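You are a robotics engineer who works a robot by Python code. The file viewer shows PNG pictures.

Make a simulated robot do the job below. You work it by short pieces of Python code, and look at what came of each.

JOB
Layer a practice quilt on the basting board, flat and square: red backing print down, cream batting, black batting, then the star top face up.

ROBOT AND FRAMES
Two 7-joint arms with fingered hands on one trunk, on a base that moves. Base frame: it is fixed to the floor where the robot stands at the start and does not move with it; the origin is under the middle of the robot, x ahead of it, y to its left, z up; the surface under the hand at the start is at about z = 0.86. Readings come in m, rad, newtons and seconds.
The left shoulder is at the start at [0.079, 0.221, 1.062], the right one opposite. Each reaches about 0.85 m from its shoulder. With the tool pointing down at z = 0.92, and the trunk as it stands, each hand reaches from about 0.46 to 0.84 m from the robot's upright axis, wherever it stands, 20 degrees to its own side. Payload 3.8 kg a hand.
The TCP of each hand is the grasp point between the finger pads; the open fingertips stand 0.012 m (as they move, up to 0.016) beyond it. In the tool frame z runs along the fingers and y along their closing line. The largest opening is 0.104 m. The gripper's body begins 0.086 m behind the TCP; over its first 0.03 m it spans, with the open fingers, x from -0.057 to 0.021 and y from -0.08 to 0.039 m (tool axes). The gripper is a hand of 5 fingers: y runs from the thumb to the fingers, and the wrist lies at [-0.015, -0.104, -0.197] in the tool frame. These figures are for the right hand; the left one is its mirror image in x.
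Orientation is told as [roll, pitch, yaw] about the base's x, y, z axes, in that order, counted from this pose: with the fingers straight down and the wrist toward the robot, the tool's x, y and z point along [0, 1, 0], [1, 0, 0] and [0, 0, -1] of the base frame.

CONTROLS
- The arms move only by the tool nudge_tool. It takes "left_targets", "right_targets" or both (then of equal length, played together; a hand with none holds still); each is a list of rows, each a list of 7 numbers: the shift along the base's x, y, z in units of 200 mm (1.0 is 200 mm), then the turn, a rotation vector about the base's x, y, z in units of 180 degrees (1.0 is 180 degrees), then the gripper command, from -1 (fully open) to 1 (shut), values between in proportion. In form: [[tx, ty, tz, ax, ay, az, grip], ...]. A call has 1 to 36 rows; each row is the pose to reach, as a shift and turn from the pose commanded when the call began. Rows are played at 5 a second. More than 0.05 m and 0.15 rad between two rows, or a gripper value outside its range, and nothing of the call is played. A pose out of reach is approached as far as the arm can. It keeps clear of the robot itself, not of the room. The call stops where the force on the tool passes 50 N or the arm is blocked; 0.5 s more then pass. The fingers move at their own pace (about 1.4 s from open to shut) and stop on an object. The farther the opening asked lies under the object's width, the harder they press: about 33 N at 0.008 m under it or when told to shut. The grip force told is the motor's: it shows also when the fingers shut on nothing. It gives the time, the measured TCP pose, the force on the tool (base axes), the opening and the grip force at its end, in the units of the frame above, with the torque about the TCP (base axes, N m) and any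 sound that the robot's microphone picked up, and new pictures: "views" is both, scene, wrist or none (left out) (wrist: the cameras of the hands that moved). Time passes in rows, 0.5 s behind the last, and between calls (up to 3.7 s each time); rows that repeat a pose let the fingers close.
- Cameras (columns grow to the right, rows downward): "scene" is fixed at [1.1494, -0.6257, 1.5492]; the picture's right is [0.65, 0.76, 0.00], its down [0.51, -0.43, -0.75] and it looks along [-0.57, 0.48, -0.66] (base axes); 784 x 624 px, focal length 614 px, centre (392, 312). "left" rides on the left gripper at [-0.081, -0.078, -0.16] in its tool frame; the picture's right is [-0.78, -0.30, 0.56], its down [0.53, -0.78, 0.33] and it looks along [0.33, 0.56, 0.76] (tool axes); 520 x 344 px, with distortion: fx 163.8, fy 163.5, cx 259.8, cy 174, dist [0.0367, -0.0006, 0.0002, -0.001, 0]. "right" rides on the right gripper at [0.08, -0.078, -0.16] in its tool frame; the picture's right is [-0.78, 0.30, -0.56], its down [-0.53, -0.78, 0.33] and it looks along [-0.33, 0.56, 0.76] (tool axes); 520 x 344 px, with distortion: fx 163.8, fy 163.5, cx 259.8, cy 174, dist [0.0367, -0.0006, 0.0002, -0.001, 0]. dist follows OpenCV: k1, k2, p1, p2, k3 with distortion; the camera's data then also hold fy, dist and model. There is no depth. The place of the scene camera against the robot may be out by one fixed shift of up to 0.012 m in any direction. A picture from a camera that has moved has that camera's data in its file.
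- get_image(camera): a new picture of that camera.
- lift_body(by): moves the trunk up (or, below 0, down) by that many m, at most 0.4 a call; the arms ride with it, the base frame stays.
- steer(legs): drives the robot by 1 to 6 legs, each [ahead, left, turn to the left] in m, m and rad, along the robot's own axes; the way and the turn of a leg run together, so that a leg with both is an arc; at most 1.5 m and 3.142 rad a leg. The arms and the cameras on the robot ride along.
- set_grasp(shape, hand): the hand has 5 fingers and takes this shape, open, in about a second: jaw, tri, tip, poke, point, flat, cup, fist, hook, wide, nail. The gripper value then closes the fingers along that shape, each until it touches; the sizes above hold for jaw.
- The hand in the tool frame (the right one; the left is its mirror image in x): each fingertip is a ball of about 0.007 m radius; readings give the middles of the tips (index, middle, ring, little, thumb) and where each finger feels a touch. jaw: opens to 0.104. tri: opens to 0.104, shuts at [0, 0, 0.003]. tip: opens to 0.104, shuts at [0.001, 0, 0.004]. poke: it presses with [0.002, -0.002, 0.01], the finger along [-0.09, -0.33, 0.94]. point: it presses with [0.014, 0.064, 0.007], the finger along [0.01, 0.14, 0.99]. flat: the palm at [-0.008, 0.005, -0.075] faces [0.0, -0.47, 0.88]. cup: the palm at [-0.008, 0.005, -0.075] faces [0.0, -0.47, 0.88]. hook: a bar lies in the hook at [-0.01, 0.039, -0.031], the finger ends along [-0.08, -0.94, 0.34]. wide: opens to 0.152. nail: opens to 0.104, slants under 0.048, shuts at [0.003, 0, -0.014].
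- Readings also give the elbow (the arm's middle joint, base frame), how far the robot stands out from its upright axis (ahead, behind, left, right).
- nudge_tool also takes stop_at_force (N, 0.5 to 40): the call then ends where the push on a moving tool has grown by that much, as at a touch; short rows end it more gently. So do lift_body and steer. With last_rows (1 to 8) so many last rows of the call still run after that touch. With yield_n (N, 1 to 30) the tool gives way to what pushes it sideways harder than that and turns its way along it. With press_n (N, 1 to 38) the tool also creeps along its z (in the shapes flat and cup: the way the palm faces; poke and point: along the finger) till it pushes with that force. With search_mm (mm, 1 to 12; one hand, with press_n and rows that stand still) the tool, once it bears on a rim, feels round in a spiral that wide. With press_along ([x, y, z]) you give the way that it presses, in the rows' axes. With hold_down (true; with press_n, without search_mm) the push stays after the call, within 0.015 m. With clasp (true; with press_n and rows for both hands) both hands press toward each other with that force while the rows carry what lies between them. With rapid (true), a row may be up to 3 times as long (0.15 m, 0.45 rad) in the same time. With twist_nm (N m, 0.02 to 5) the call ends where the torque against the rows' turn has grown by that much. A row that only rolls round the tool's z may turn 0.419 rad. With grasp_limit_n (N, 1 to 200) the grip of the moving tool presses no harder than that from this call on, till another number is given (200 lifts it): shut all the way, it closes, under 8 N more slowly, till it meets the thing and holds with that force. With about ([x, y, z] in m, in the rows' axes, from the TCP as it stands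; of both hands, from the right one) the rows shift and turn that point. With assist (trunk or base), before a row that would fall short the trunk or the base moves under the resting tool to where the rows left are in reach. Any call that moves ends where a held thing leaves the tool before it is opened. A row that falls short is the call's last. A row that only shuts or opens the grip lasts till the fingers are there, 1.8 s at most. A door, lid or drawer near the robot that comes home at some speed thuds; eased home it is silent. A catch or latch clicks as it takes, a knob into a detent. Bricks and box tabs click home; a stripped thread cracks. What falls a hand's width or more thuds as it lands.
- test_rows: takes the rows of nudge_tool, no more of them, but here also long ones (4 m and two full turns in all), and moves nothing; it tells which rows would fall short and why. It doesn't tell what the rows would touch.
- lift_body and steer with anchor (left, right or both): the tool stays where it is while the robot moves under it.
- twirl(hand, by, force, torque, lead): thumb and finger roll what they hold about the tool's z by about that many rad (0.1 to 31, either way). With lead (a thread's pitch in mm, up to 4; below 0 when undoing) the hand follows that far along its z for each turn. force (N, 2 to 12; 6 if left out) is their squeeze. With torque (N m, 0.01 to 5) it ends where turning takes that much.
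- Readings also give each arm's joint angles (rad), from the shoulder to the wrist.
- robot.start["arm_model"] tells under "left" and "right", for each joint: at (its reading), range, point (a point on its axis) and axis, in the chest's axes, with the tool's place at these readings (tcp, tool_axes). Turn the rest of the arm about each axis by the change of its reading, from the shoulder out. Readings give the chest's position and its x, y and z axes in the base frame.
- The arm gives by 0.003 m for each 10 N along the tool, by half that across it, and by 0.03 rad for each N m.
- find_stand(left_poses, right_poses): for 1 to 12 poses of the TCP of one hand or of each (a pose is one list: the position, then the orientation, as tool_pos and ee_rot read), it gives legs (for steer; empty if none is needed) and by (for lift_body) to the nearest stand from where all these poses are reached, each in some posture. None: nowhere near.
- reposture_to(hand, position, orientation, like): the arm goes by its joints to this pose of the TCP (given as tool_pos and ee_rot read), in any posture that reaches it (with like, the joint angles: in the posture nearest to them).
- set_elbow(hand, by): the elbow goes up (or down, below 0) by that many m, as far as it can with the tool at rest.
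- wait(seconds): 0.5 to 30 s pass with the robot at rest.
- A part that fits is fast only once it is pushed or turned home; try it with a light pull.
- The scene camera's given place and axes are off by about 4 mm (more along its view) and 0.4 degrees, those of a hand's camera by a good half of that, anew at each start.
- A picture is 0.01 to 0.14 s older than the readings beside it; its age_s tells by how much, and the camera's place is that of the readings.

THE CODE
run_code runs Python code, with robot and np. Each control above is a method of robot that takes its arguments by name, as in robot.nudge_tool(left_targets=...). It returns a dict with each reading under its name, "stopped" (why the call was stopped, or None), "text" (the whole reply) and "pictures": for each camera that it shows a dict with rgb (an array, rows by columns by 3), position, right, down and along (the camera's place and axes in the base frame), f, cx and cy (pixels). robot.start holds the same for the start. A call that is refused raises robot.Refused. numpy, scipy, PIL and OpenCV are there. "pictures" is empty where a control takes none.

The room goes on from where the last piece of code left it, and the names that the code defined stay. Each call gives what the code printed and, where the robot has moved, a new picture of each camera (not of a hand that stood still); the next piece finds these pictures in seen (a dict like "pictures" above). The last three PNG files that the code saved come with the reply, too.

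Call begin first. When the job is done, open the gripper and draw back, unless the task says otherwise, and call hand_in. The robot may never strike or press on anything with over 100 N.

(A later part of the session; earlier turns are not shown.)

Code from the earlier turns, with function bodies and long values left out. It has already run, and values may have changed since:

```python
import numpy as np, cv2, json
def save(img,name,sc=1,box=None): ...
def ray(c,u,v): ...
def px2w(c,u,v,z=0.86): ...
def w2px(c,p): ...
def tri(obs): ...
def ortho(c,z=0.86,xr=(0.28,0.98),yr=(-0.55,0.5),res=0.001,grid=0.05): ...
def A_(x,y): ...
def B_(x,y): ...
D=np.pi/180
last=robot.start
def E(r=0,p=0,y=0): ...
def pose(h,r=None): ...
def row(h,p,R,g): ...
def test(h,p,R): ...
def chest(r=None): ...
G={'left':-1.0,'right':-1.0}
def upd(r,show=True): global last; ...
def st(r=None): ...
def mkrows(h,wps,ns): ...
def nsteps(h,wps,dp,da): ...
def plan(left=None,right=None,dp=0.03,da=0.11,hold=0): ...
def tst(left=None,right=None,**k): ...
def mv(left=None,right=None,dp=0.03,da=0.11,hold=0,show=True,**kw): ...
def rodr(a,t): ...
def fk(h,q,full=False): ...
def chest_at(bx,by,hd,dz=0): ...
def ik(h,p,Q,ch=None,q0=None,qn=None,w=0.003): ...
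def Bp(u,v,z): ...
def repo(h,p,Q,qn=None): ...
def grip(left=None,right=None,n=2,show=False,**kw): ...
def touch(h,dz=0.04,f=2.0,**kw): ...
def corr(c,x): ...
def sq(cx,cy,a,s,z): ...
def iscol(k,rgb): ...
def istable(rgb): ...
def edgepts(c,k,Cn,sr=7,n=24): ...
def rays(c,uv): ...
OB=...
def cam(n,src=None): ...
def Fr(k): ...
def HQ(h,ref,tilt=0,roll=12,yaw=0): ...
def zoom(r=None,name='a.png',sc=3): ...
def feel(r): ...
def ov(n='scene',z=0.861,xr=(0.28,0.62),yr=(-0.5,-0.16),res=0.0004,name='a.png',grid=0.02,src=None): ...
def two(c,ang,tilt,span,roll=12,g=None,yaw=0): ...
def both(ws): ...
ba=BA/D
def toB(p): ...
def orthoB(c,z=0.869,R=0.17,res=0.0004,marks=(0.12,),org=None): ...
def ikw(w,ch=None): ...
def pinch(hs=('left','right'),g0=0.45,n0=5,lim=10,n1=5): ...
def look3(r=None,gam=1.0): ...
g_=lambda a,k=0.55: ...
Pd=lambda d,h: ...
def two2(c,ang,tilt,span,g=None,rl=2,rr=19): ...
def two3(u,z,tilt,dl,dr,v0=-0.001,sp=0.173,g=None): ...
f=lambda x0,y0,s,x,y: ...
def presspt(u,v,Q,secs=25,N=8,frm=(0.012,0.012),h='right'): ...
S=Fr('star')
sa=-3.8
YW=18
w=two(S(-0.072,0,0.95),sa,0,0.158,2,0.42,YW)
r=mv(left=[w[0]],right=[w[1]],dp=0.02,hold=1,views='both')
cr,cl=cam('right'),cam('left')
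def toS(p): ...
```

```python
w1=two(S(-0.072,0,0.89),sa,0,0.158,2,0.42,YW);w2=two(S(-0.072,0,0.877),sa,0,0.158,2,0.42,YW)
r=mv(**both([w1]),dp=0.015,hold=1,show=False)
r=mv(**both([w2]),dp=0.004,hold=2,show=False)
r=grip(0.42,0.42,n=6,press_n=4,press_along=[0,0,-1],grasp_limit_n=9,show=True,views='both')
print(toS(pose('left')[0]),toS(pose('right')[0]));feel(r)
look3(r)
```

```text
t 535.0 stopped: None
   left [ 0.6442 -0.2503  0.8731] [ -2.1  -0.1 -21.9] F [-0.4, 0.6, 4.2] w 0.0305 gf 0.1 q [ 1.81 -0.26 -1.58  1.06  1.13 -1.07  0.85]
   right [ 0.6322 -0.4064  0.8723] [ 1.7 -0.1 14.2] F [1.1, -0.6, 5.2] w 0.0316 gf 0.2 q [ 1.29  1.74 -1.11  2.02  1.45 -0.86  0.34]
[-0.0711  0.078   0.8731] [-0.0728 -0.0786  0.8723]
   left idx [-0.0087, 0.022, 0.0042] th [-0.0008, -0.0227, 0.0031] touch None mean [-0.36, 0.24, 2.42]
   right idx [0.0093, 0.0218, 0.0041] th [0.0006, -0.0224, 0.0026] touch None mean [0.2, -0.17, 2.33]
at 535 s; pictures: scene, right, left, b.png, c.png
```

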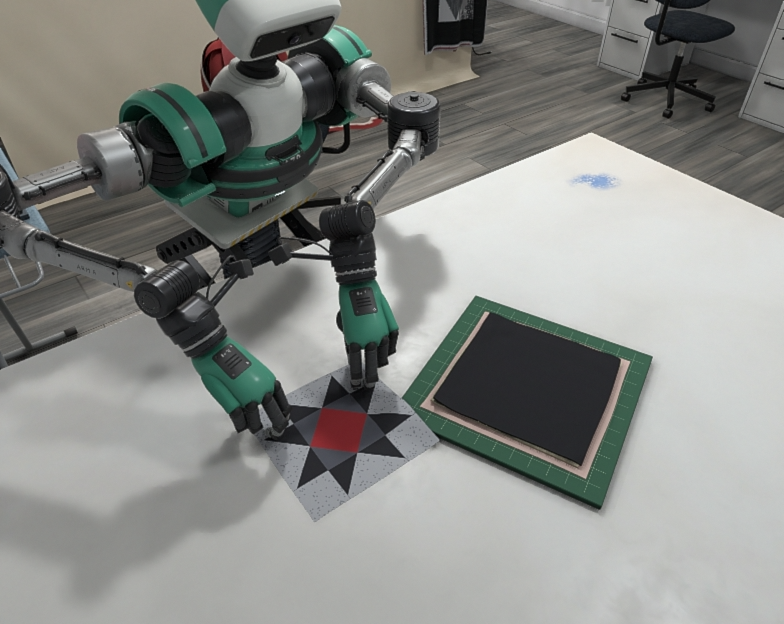

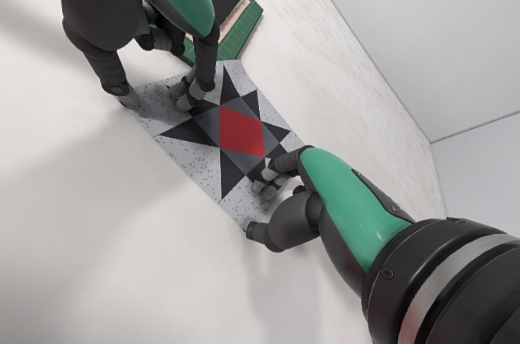

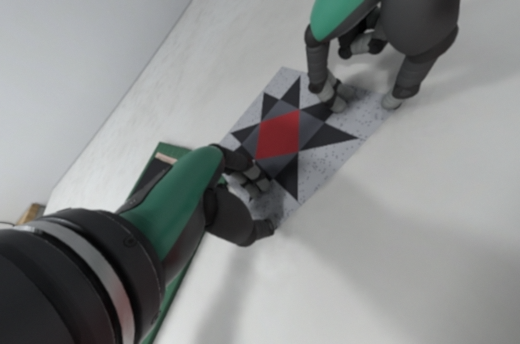

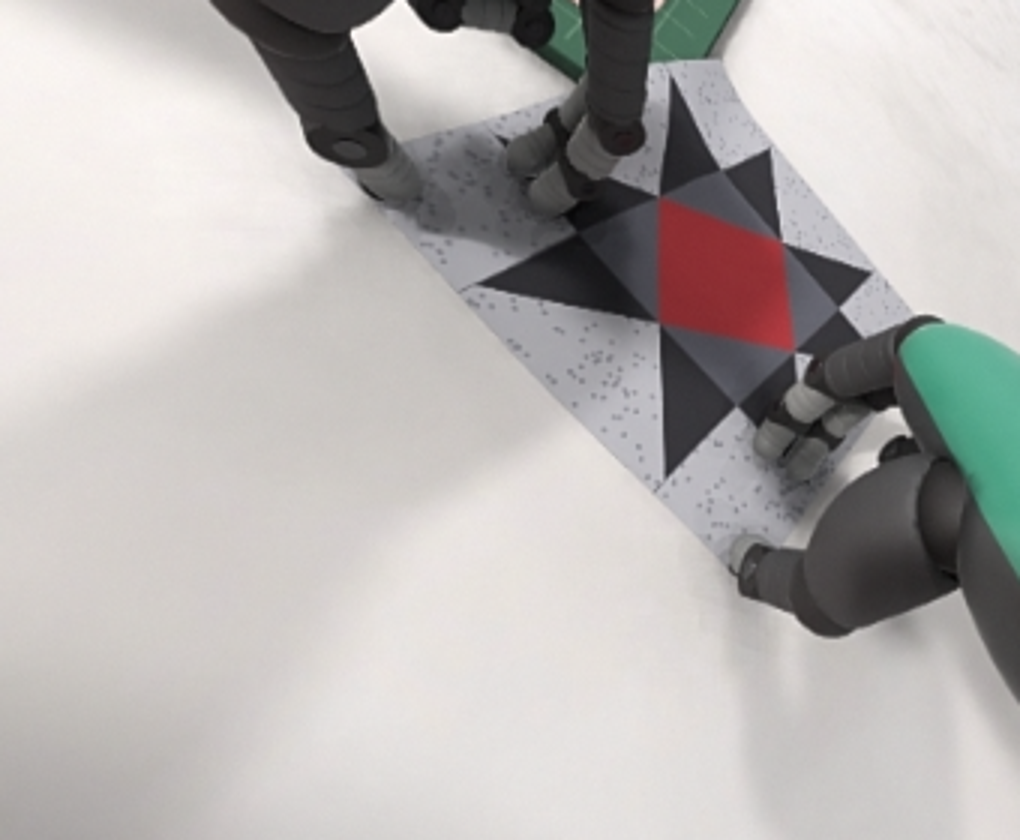

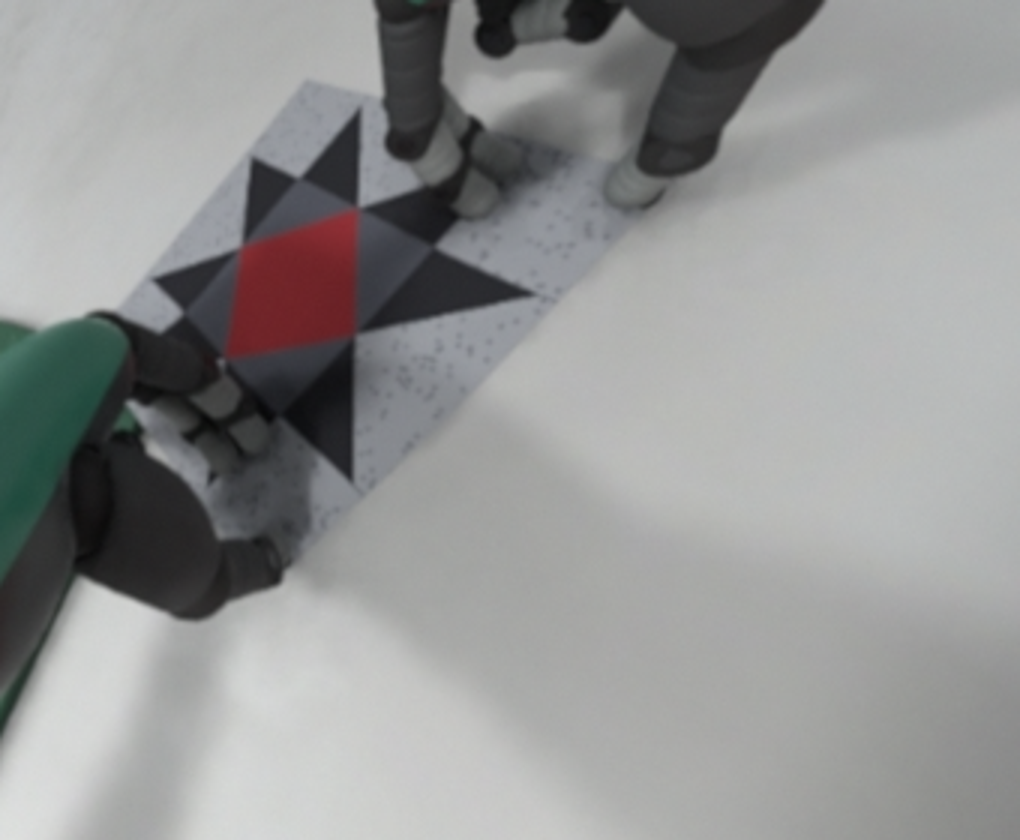

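```python
r=grip(1,1,n=6,press_n=4,press_along=[0,0,-1],grasp_limit_n=9,show=True)
r=upd(robot.wait(seconds=1),False);feel(r)
w=two(S(-0.070,0,0.895),sa,0,0.154,2,1,YW)
r=mv(**both([w]),dp=0.005,hold=1,views='both');feel(r)
look3(r)
```

```text
t 536.7 stopped: None
   left [ 0.6446 -0.2505  0.8737] [ -2.1  -0.3 -21.9] F [-0.4, -1.9, 4.8] w 0.0001 gf 7.8 q [ 1.81 -0.26 -1.58  1.06  1.13 -1.07  0.86]
   right [ 0.6329 -0.4064  0.8736] [ 1.7 -0.2 14.2] F [2.1, 1.9, 6.1] w 0.0 gf 1.7 q [ 1.29  1.74 -1.11  2.02  1.45 -0.86  0.34]
   left idx [-0.009, 0.0031, 0.0034] th [-0.0003, -0.0078, 0.0041] touch None mean [-0.46, -1.57, 4.61]
   right idx [0.0088, 0.0032, 0.0041] th [0.0006, -0.0093, 0.0039] touch None mean [0.74, 1.78, 4.7]
t 539.6 stopped: None
   left [ 0.6462 -0.2501  0.8912] [ -2.    0.6 -21.7] F [-0.4, -1.8, 0.4] w 0.0001 gf 9.4 q [ 1.83 -0.28 -1.54  1.03  1.16 -1.11  0.82]
   right [ 0.6346 -0.4051  0.8928] [ 2.2  0.1 14.4] F [-0.1, 2.5, -0.6] w 0.0 gf 9.3 q [ 1.31  1.73 -1.07  2.    1.49 -0.92  0.33]
   left idx [-0.009, 0.0031, 0.0034] th [-0.0003, -0.0078, 0.0041] touch None mean None
   right idx [0.0088, 0.0032, 0.0041] th [0.0006, -0.0093, 0.0039] touch None mean None
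at 540 s; pictures: scene, right, left, b.png, c.png
```

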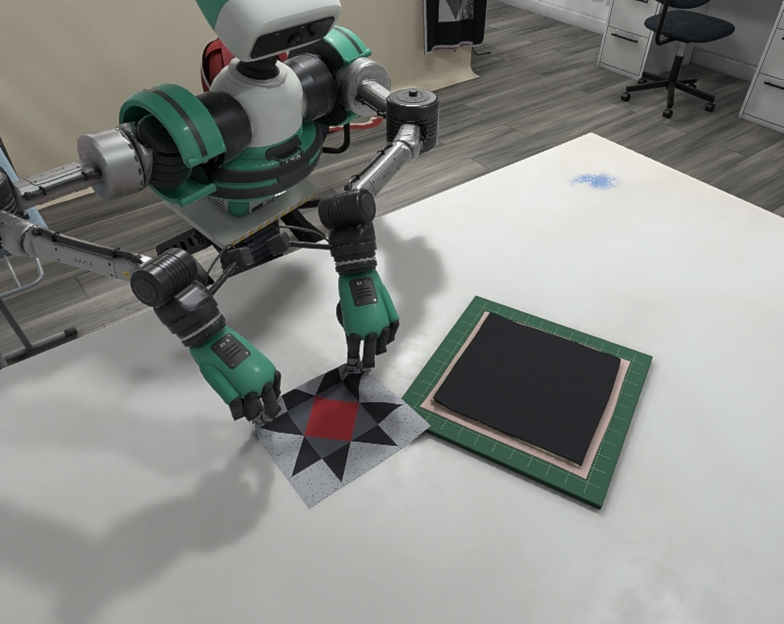

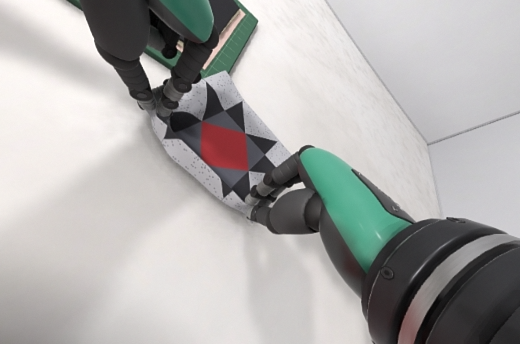

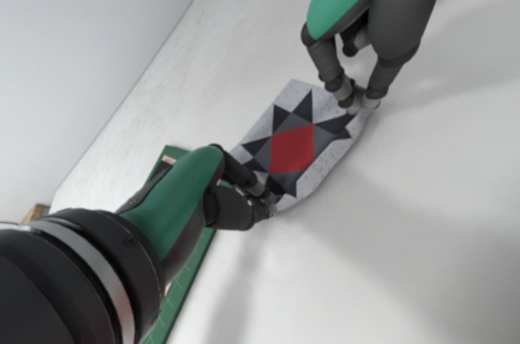

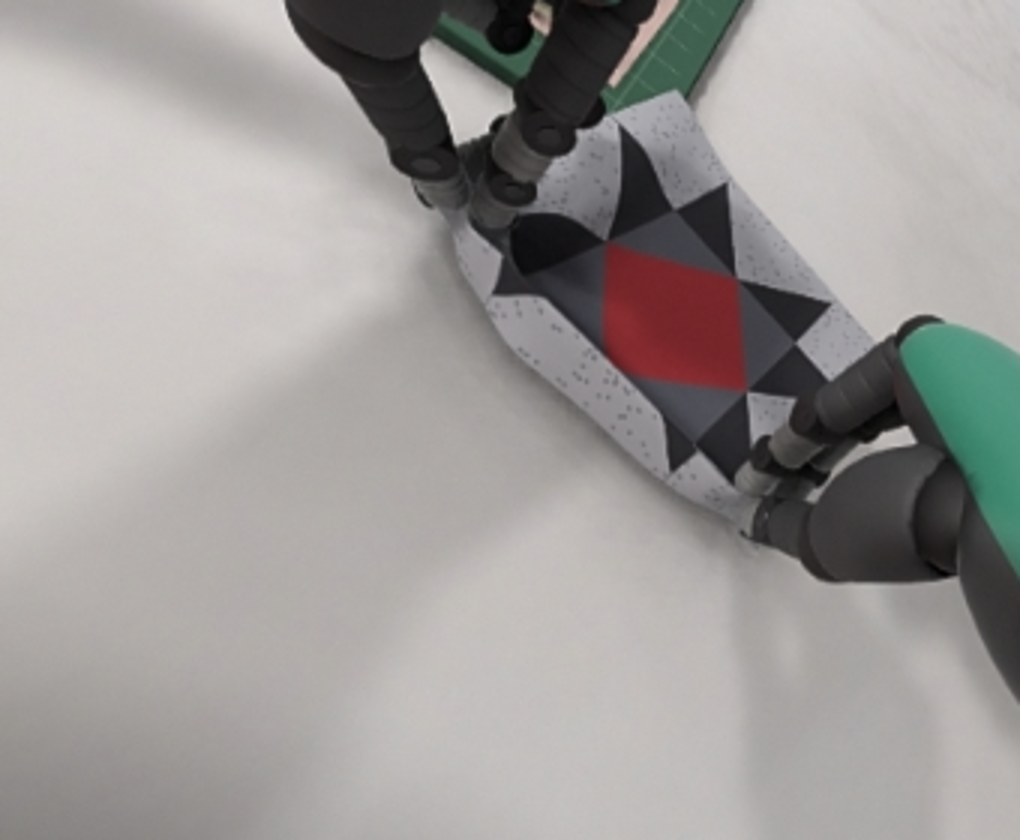

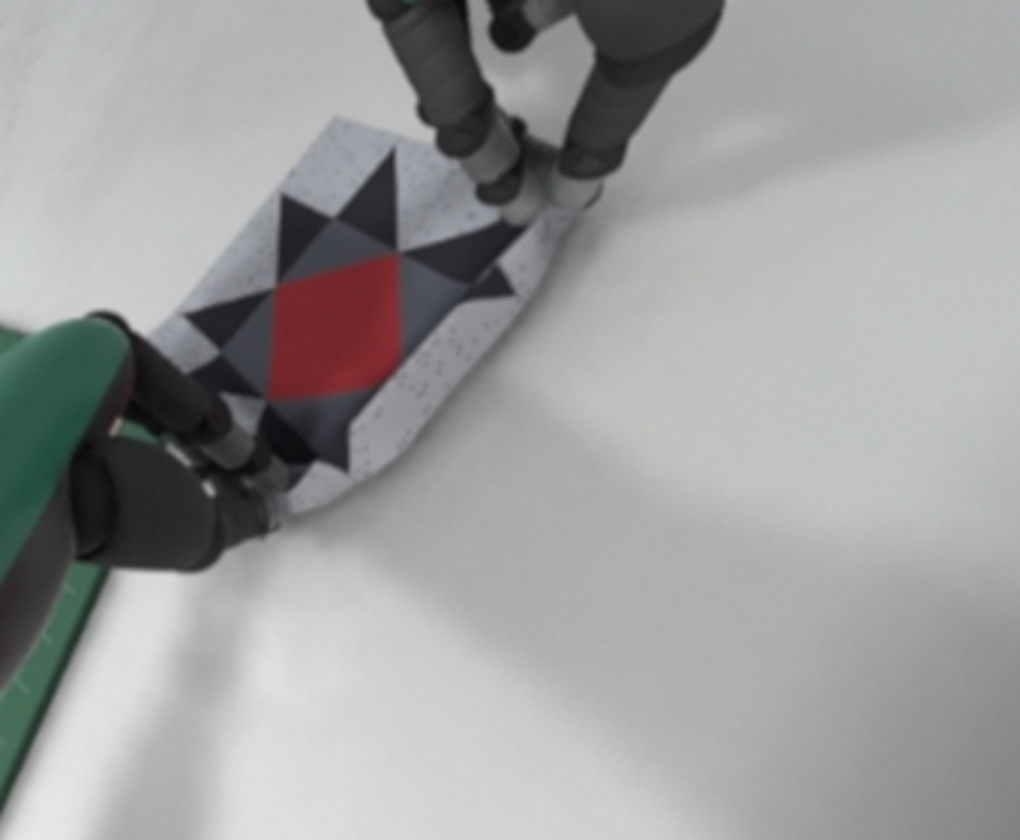

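```python
SP=0.149
r=mv(**both([two(S(-0.070,0,0.90),sa,0,SP,2,1,YW)]),dp=0.003,hold=3);feel(r)
ws=[two(S(-0.06,-0.004,0.94),sa,12,SP,2,1,YW),two(S(-0.04,-0.008,0.98),sa,25,SP,2,1,YW),two(S(-0.015,-0.01,1.03),sa,38,SP,2,1,YW),two(S(0.0,-0.01,1.09),sa,45,SP,2,1,YW)]
r=mv(**both(ws),dp=0.008,hold=2,views='both');feel(r)
print(r['left_elbow'],r['right_elbow'])
look3(r)
```

```text
t 542.1 stopped: None
   left [ 0.6444 -0.2539  0.9005] [ -1.5  -0.1 -21.8] F [0.3, 0.3, -0.2] w 0.0001 gf 8.5 q [ 1.85 -0.29 -1.54  1.03  1.16 -1.12  0.83]
   right [ 0.6367 -0.4025  0.9004] [ 2.2  0.1 14.2] F [0.3, 0.2, 0.3] w 0.0 gf 9.0 q [ 1.32  1.72 -1.05  2.    1.49 -0.95  0.33]
   left idx [-0.0089, 0.0021, 0.0042] th [-0.0003, -0.0078, 0.0041] touch None mean [0.17, 0.08, 0.35]
   right idx [0.0088, 0.0032, 0.0041] th [0.0007, -0.0085, 0.0039] touch None mean [0.15, -0.03, 0.06]
t 548.0 stopped: None
   left [ 0.7158 -0.2685  1.0905] [ 15.2 -42.7 -28.6] F [-0.2, -0.3, -0.4] w 0.0001 gf 9.3 q [ 2.08 -0.24 -1.6   1.19  0.49 -0.94  1.24]
   right [ 0.7049 -0.4166  1.0872] [-14.9 -42.   20.5] F [0.4, 0.0, 0.6] w 0.0 gf 9.2 q [ 1.53  1.84 -1.06  2.11  0.92 -0.51  0.64]
   left idx [-0.0089, 0.0021, 0.0042] th [0.0013, -0.0092, 0.0041] touch None mean [0.27, 0.45, -0.13]
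   right idx [0.0088, 0.0032, 0.0041] th [-0.0001, -0.0089, 0.0037] touch None mean [0.19, 0.14, 0.26]
[0.3728, 0.096, 1.1508] [0.2026, -0.5897, 1.1029]
at 548 s; pictures: scene, right, left, b.png, c.png
```

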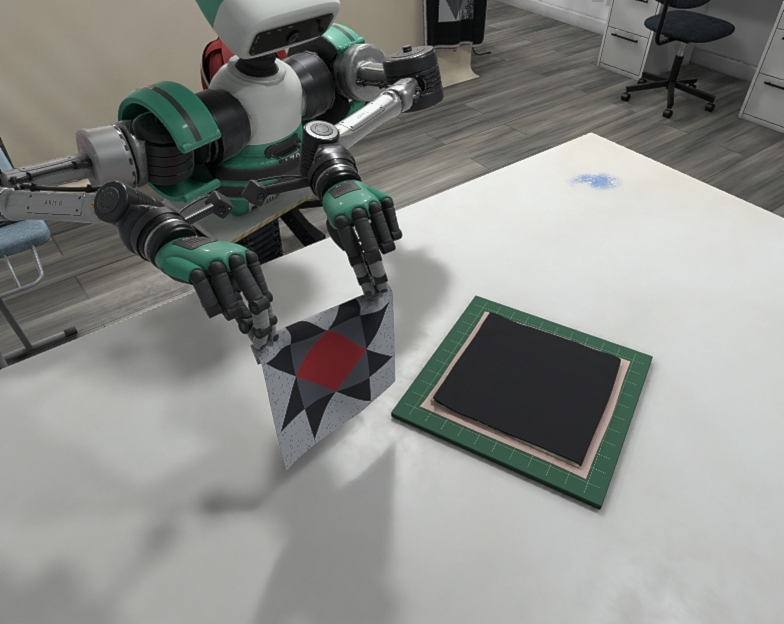

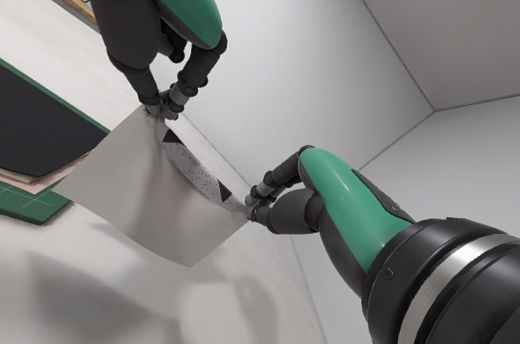

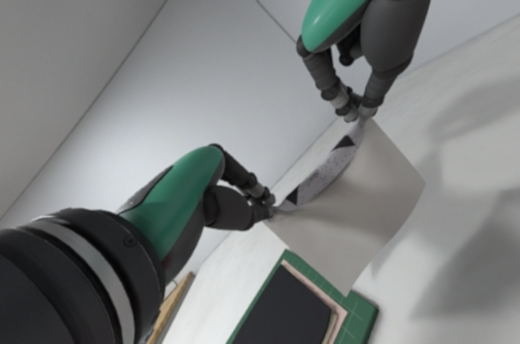

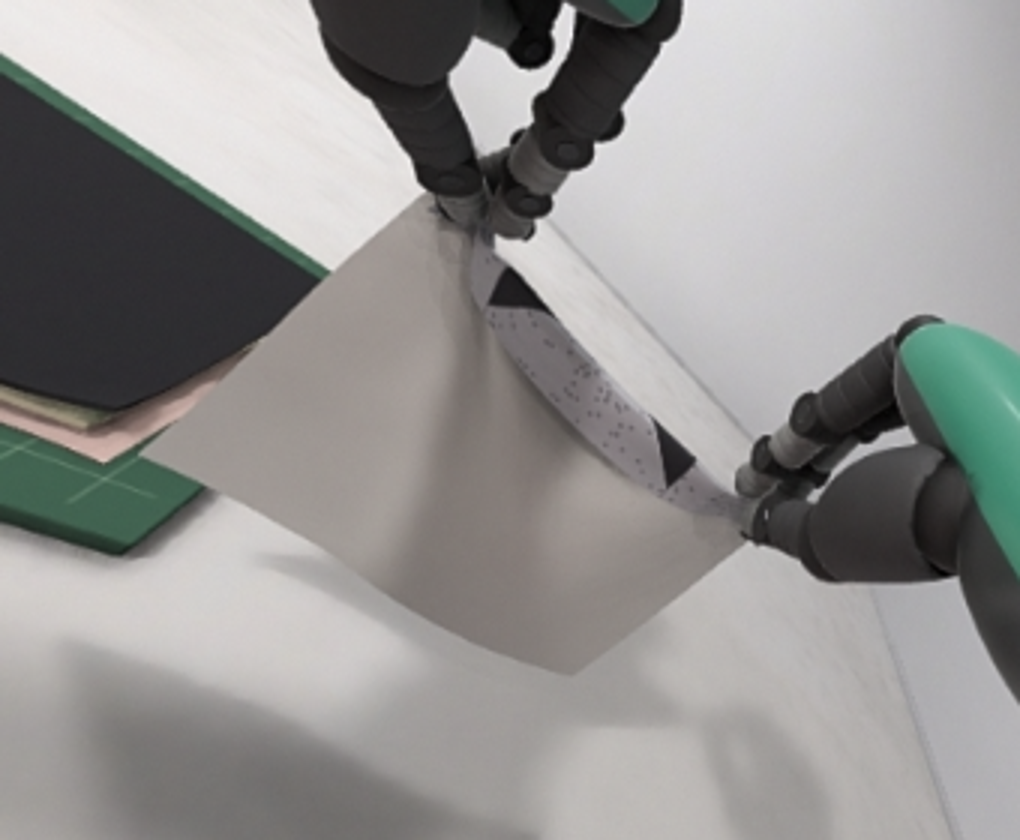

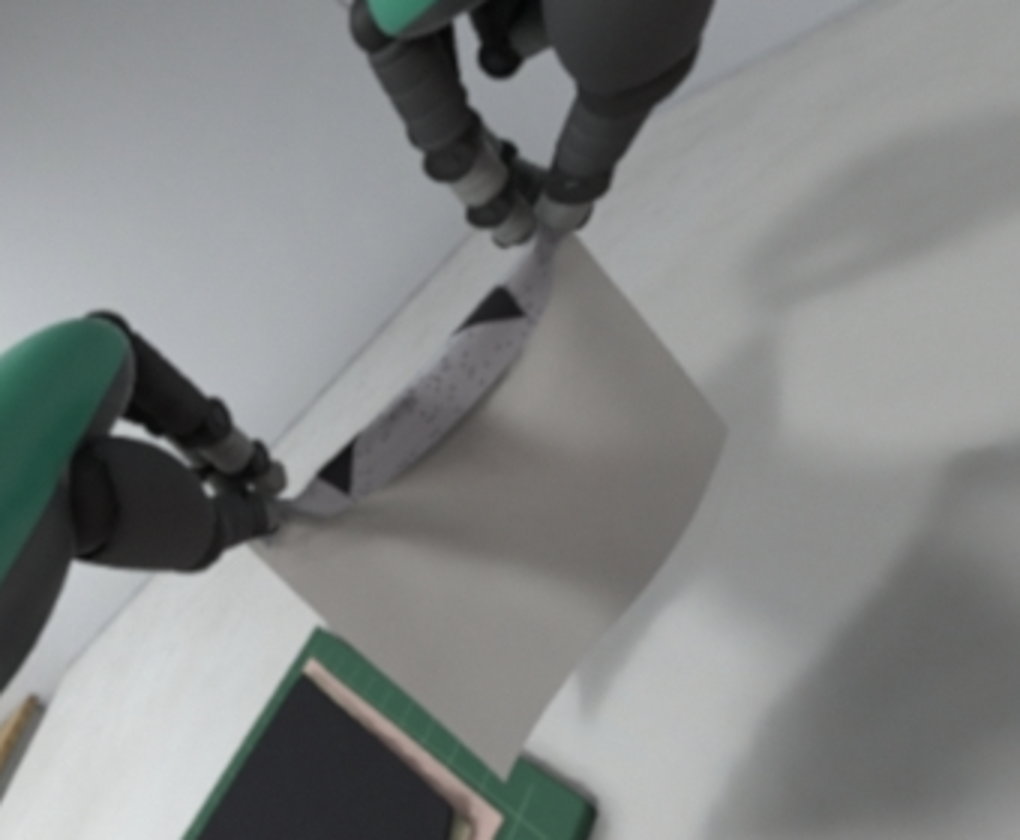

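```python
p0=S(0.0,-0.01,1.09);p1=Bp(0.095,0,1.085)
def path(ts): return [two(p0+(p1-p0)*t+[0,0,0.012*np.sin(np.pi*t)],sa+(ba-sa)*t,45,SP,2,1,YW) for t in ts]
print(tst(**both(path(np.linspace(0.1,1,10))),dp=0.04))
r=mv(**both(path(np.linspace(0.1,0.5,5))),dp=0.008,hold=0);feel(r)
if not r['stopped']:
    r=mv(**both(path(np.linspace(0.6,1,5))),dp=0.008,hold=4,views='both');feel(r)
print(r['left_elbow'],r['right_elbow'])
look3(r)
```

```text
every row is in reach
t 553.7 stopped: None
   left [ 0.7991 -0.1156  1.0993] [ 15.  -41.9 -16.2] F [0.6, -0.2, -0.6] w 0.0001 gf 9.4 q [ 2.07 -0.03 -1.61  1.12  0.54 -0.9   1.15]
   right [ 0.8209 -0.2624  1.1016] [-15.8 -42.6  33.3] F [-0.1, 0.3, -0.5] w 0.0 gf 9.2 q [ 1.57  1.18 -0.98  1.71  0.92 -0.64  0.36]
   left idx [-0.0089, 0.0021, 0.0042] th [0.0013, -0.0092, 0.0041] touch None mean None
   right idx [0.0088, 0.0032, 0.0041] th [-0.0001, -0.0089, 0.0037] touch None mean None
t 559.8 stopped: None
   left [0.8895 0.0352 1.0849] [ 15.2 -42.4  -4.5] F [0.0, -0.5, 0.3] w 0.0001 gf 8.3 q [ 1.97 -0.06 -1.6   0.67  0.53 -0.7   1.  ]
   right [ 0.9382 -0.1067  1.0855] [-14.6 -42.1  44.6] F [0.3, 0.3, 0.6] w 0.0 gf 8.9 q [ 1.72  0.48 -1.02  0.84  1.33 -0.5  -0.36]
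   left idx [-0.0089, 0.0021, 0.0042] th [0.0013, -0.0092, 0.0041] touch None mean [0.29, -0.27, 0.11]
   right idx [0.0091, 0.0016, 0.0046] th [-0.0001, -0.0089, 0.0037] touch None mean [-0.17, 0.18, 0.07]
[0.3825, 0.1482, 1.1188] [0.4746, -0.3508, 1.0652]
at 560 s; pictures: scene, right, left, b.png, c.png
```

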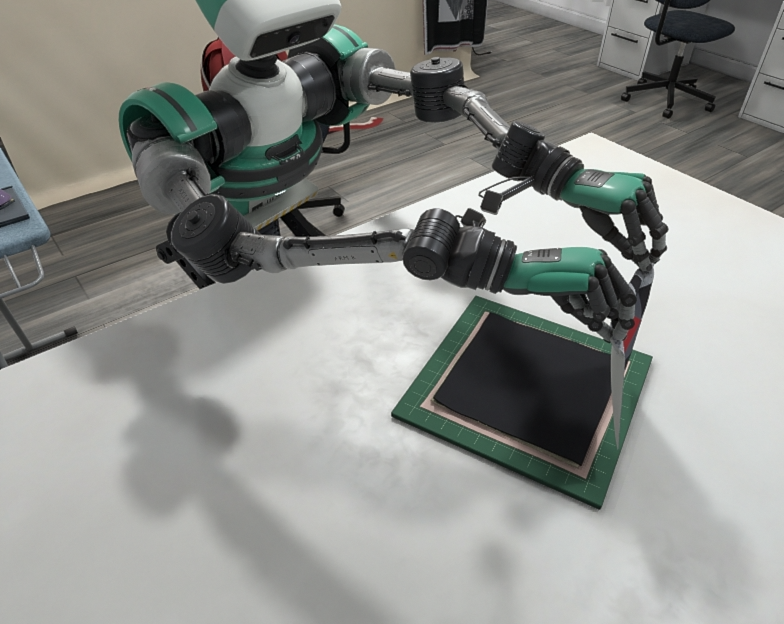

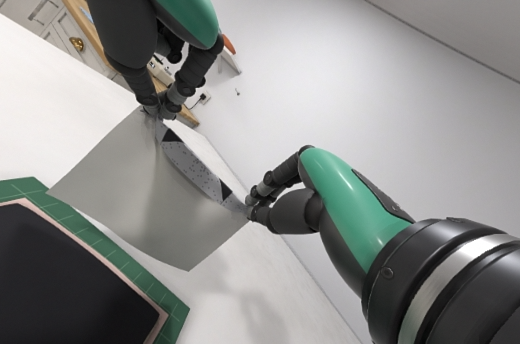

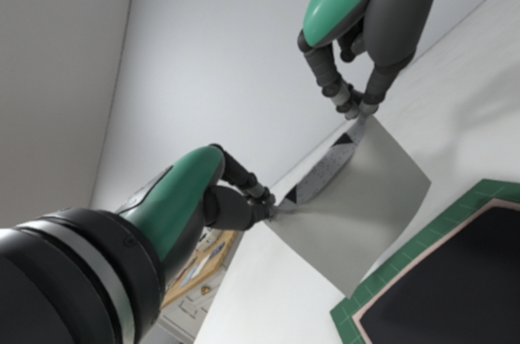

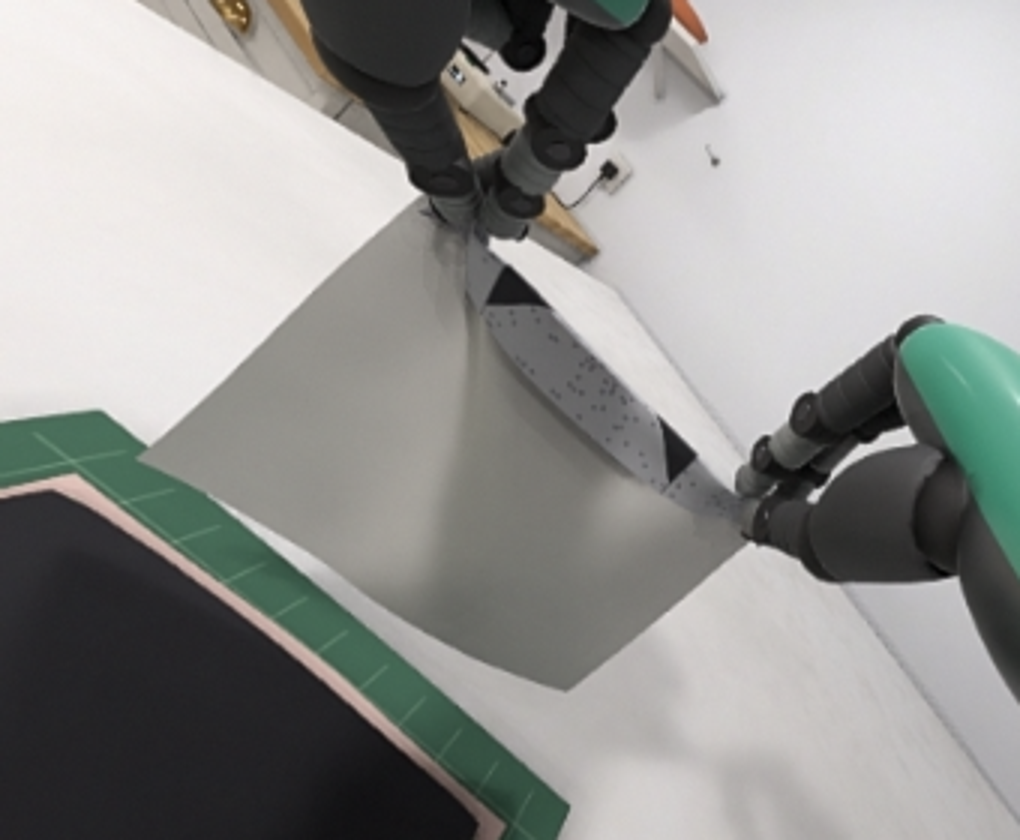

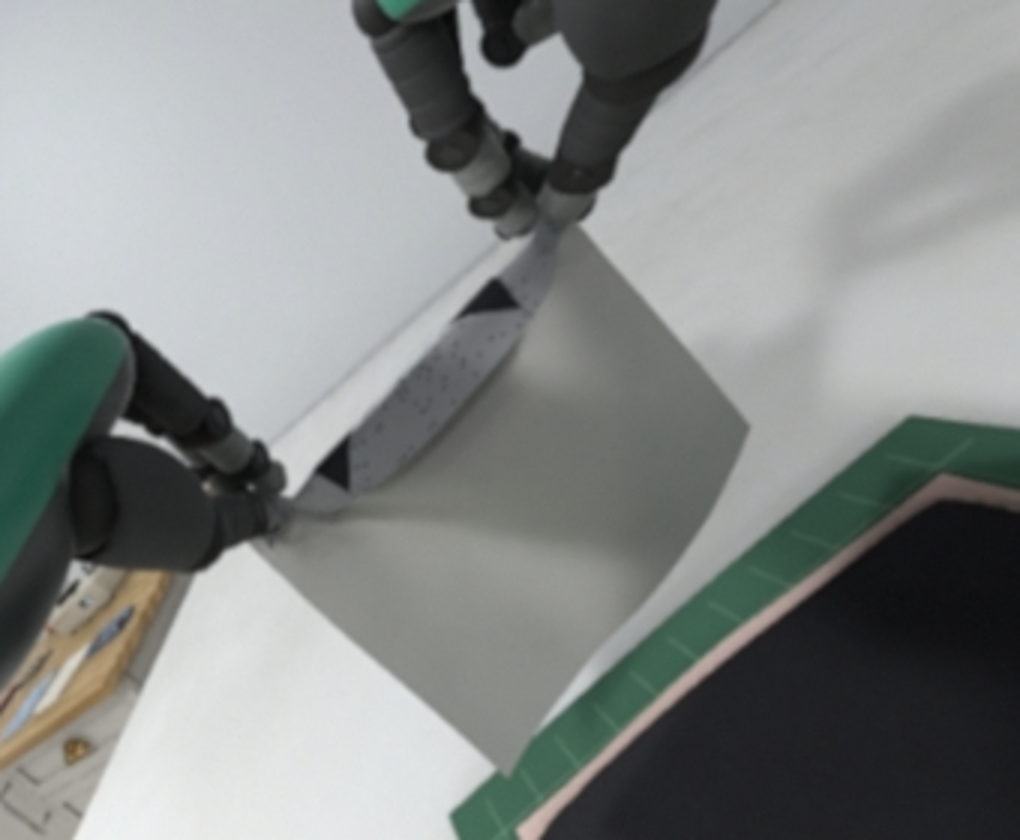

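```python
cr,cl,cs=cam('right'),cam('left'),cam('scene')
R_=lambda x,y:(cr,x/3,y/3+40);L_=lambda x,y:(cl,x/3+180,y/3+40)
p,e=tri([R_(137,459),L_(508,778)]);print('BL',toB(p),e)
p,e=tri([R_(566,691),L_(750,427)]);print('BR',toB(p),e)
p,e=tri([R_(566,691),L_(750,427),(cs,617,452)]);print('BR',toB(p),e)
print('black FL',toB(px2w(cr,52/3,490/3+40,0.878)),'black FR',toB(px2w(cl,938/3+180,499/3+40,0.877)))
print(toB(pose('left')[0]),toB(pose('right')[0]))
save(orthoB(cs,z=0.877,marks=(0.10,0.11)),'a.png')
```

```text
BL [0.1072 0.0981 0.9083] [np.float64(2.6688372699920668e-06), np.float64(2.668837269931087e-06)]
BR [ 0.1507 -0.0998  0.9145] [np.float64(9.25442839889793e-05), np.float64(9.254428398897753e-05)]
BR [ 0.1465 -0.0987  0.9174] [np.float64(0.0006114478106741107), np.float64(0.0011776607204685443), np.float64(0.0016813740651228117)]
black FL [0.1055 0.1095 0.878 ] black FR [ 0.1094 -0.1058  0.877 ]
[0.097  0.0749 1.0849] [ 0.0932 -0.0751  1.0855]
at 560 s; pictures: a.png
```

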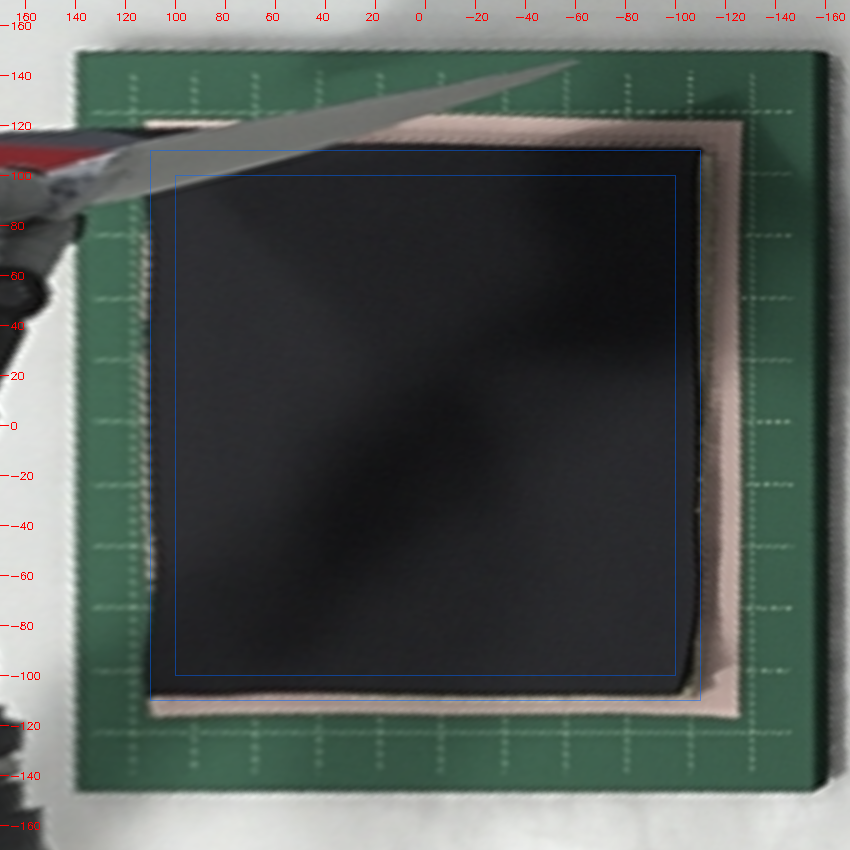

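```python
def T(u,z,tilt,dl=0,dr=0,v0=0.002,sp=None,g=1):
    sp=sp or SP
    return (Bp(u+dl,v0+sp/2,z),HQ('left',ba,tilt,2,YW),g),(Bp(u+dr,v0-sp/2,z),HQ('right',ba,tilt,2,YW),g)
r=mv(**both([T(0.097,1.062,45),T(0.093,1.054,45,0,-0.004),T(0.072,1.048,45,0,-0.006)]),dp=0.004,hold=3,views='both');feel(r)
print(toB(pose('left')[0]),toB(pose('right')[0]))
look3(r)
```

```text
t 564.0 stopped: None
   left [0.8648 0.0274 1.0476] [ 15.2 -42.4  -4.5] F [-0.3, -0.4, -0.2] w 0.0001 gf 9.1 q [ 1.93  0.07 -1.61  0.96  0.39 -0.83  1.16]
   right [ 0.914  -0.1127  1.0464] [-15.3 -42.1  45.6] F [-0.6, 0.2, -0.1] w 0.0 gf 8.6 q [ 1.64  0.64 -1.08  1.11  1.2  -0.45 -0.13]
   left idx [-0.0089, 0.0021, 0.0042] th [0.0013, -0.0092, 0.0041] touch None mean [0.17, -0.23, -0.24]
   right idx [0.0091, 0.0016, 0.0046] th [-0.0001, -0.0089, 0.0037] touch None mean [-0.46, 0.2, -0.31]
[0.0711 0.0762 1.0476] [ 0.0684 -0.0723  1.0464]
at 564 s; pictures: scene, right, left, b.png, c.png
```

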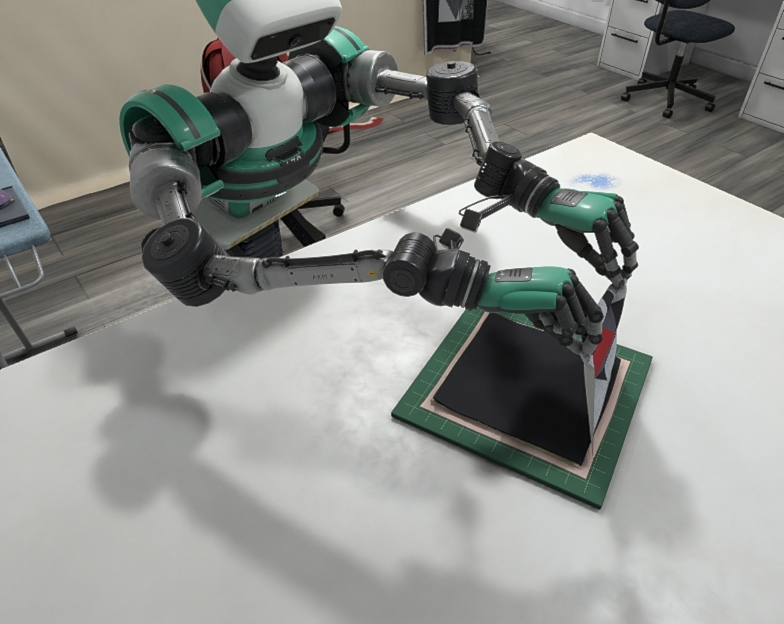

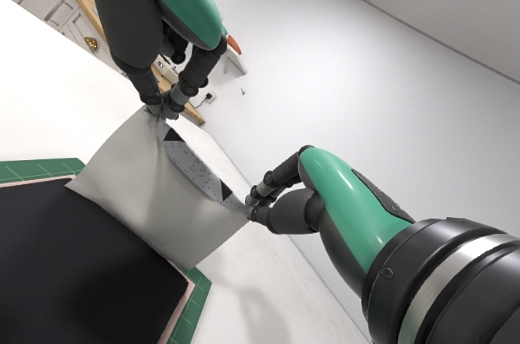

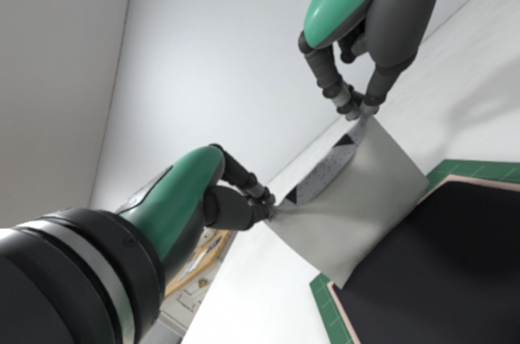

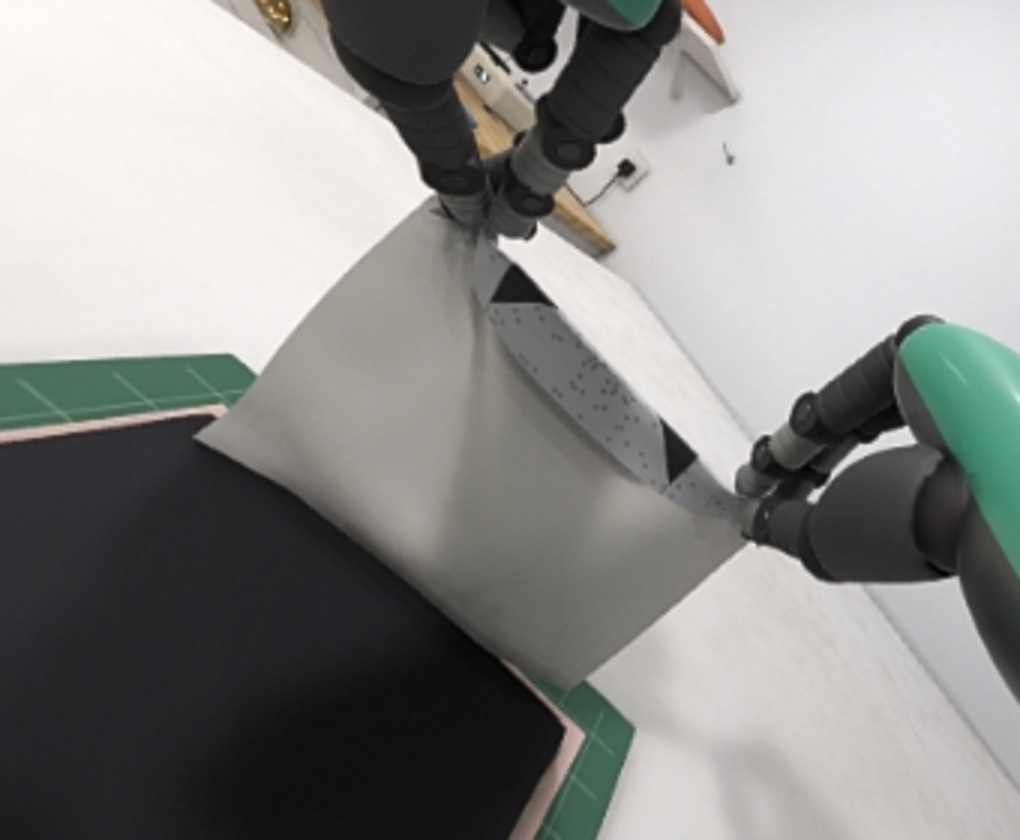

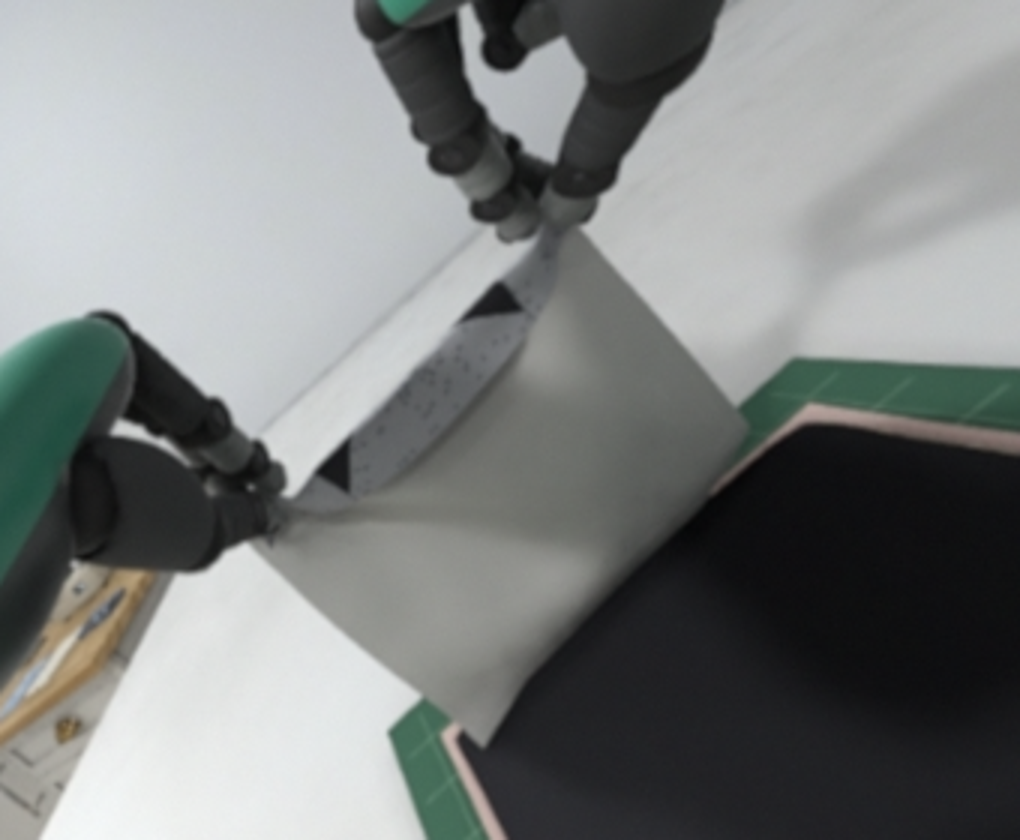

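```python
cr,cl,cs=cam('right'),cam('left'),cam('scene')
R_=lambda x,y:(cr,x/3,y/3+40);L_=lambda x,y:(cl,x/3+180,y/3+40)
p,e=tri([R_(193,437),L_(484,749)]);print('BL',toB(p),e)
p,e=tri([R_(566,690),L_(749,430)]);print('BR',toB(p),e)
r=mv(**both([T(0.045,1.036,42,0,-0.003),T(0.022,1.022,38,0,-0.002)]),dp=0.004,hold=3,views='both');feel(r)
print(toB(pose('left')[0]),toB(pose('right')[0]))
look3(r)
save(orthoB(cam('scene',r['pictures']),z=0.878,marks=(0.10,)),'a.png')
```

```text
BL [0.1012 0.1035 0.8676] [np.float64(0.0002756813763613179), np.float64(0.00027568137636143665)]
BR [ 0.1343 -0.1017  0.8673] [np.float64(0.000339752062694006), np.float64(0.00033975206269377787)]
t 567.8 stopped: None
   left [0.818  0.0114 1.0219] [ 11.9 -35.6  -2.1] F [-0.4, 0.5, -0.5] w 0.0001 gf 8.8 q [ 1.92  0.15 -1.6   1.19  0.48 -1.    1.16]
   right [ 0.8693 -0.1304  1.0219] [-11.3 -36.1  42.5] F [-0.3, 0.5, -1.6] w 0.0 gf 9.4 q [ 1.57  0.78 -1.07  1.35  1.1  -0.58  0.07]
   left idx [-0.0089, 0.0021, 0.0042] th [0.0013, -0.0092, 0.0041] touch None mean [0.22, -0.61, -0.09]
   right idx [0.0091, 0.0016, 0.0046] th [-0.0001, -0.0089, 0.0037] touch None mean [-0.59, 0.05, 0.09]
[0.0217 0.0775 1.0219] [ 0.0204 -0.0733  1.0219]
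at 568 s; pictures: scene, right, left, b.png, c.png, a.png
```

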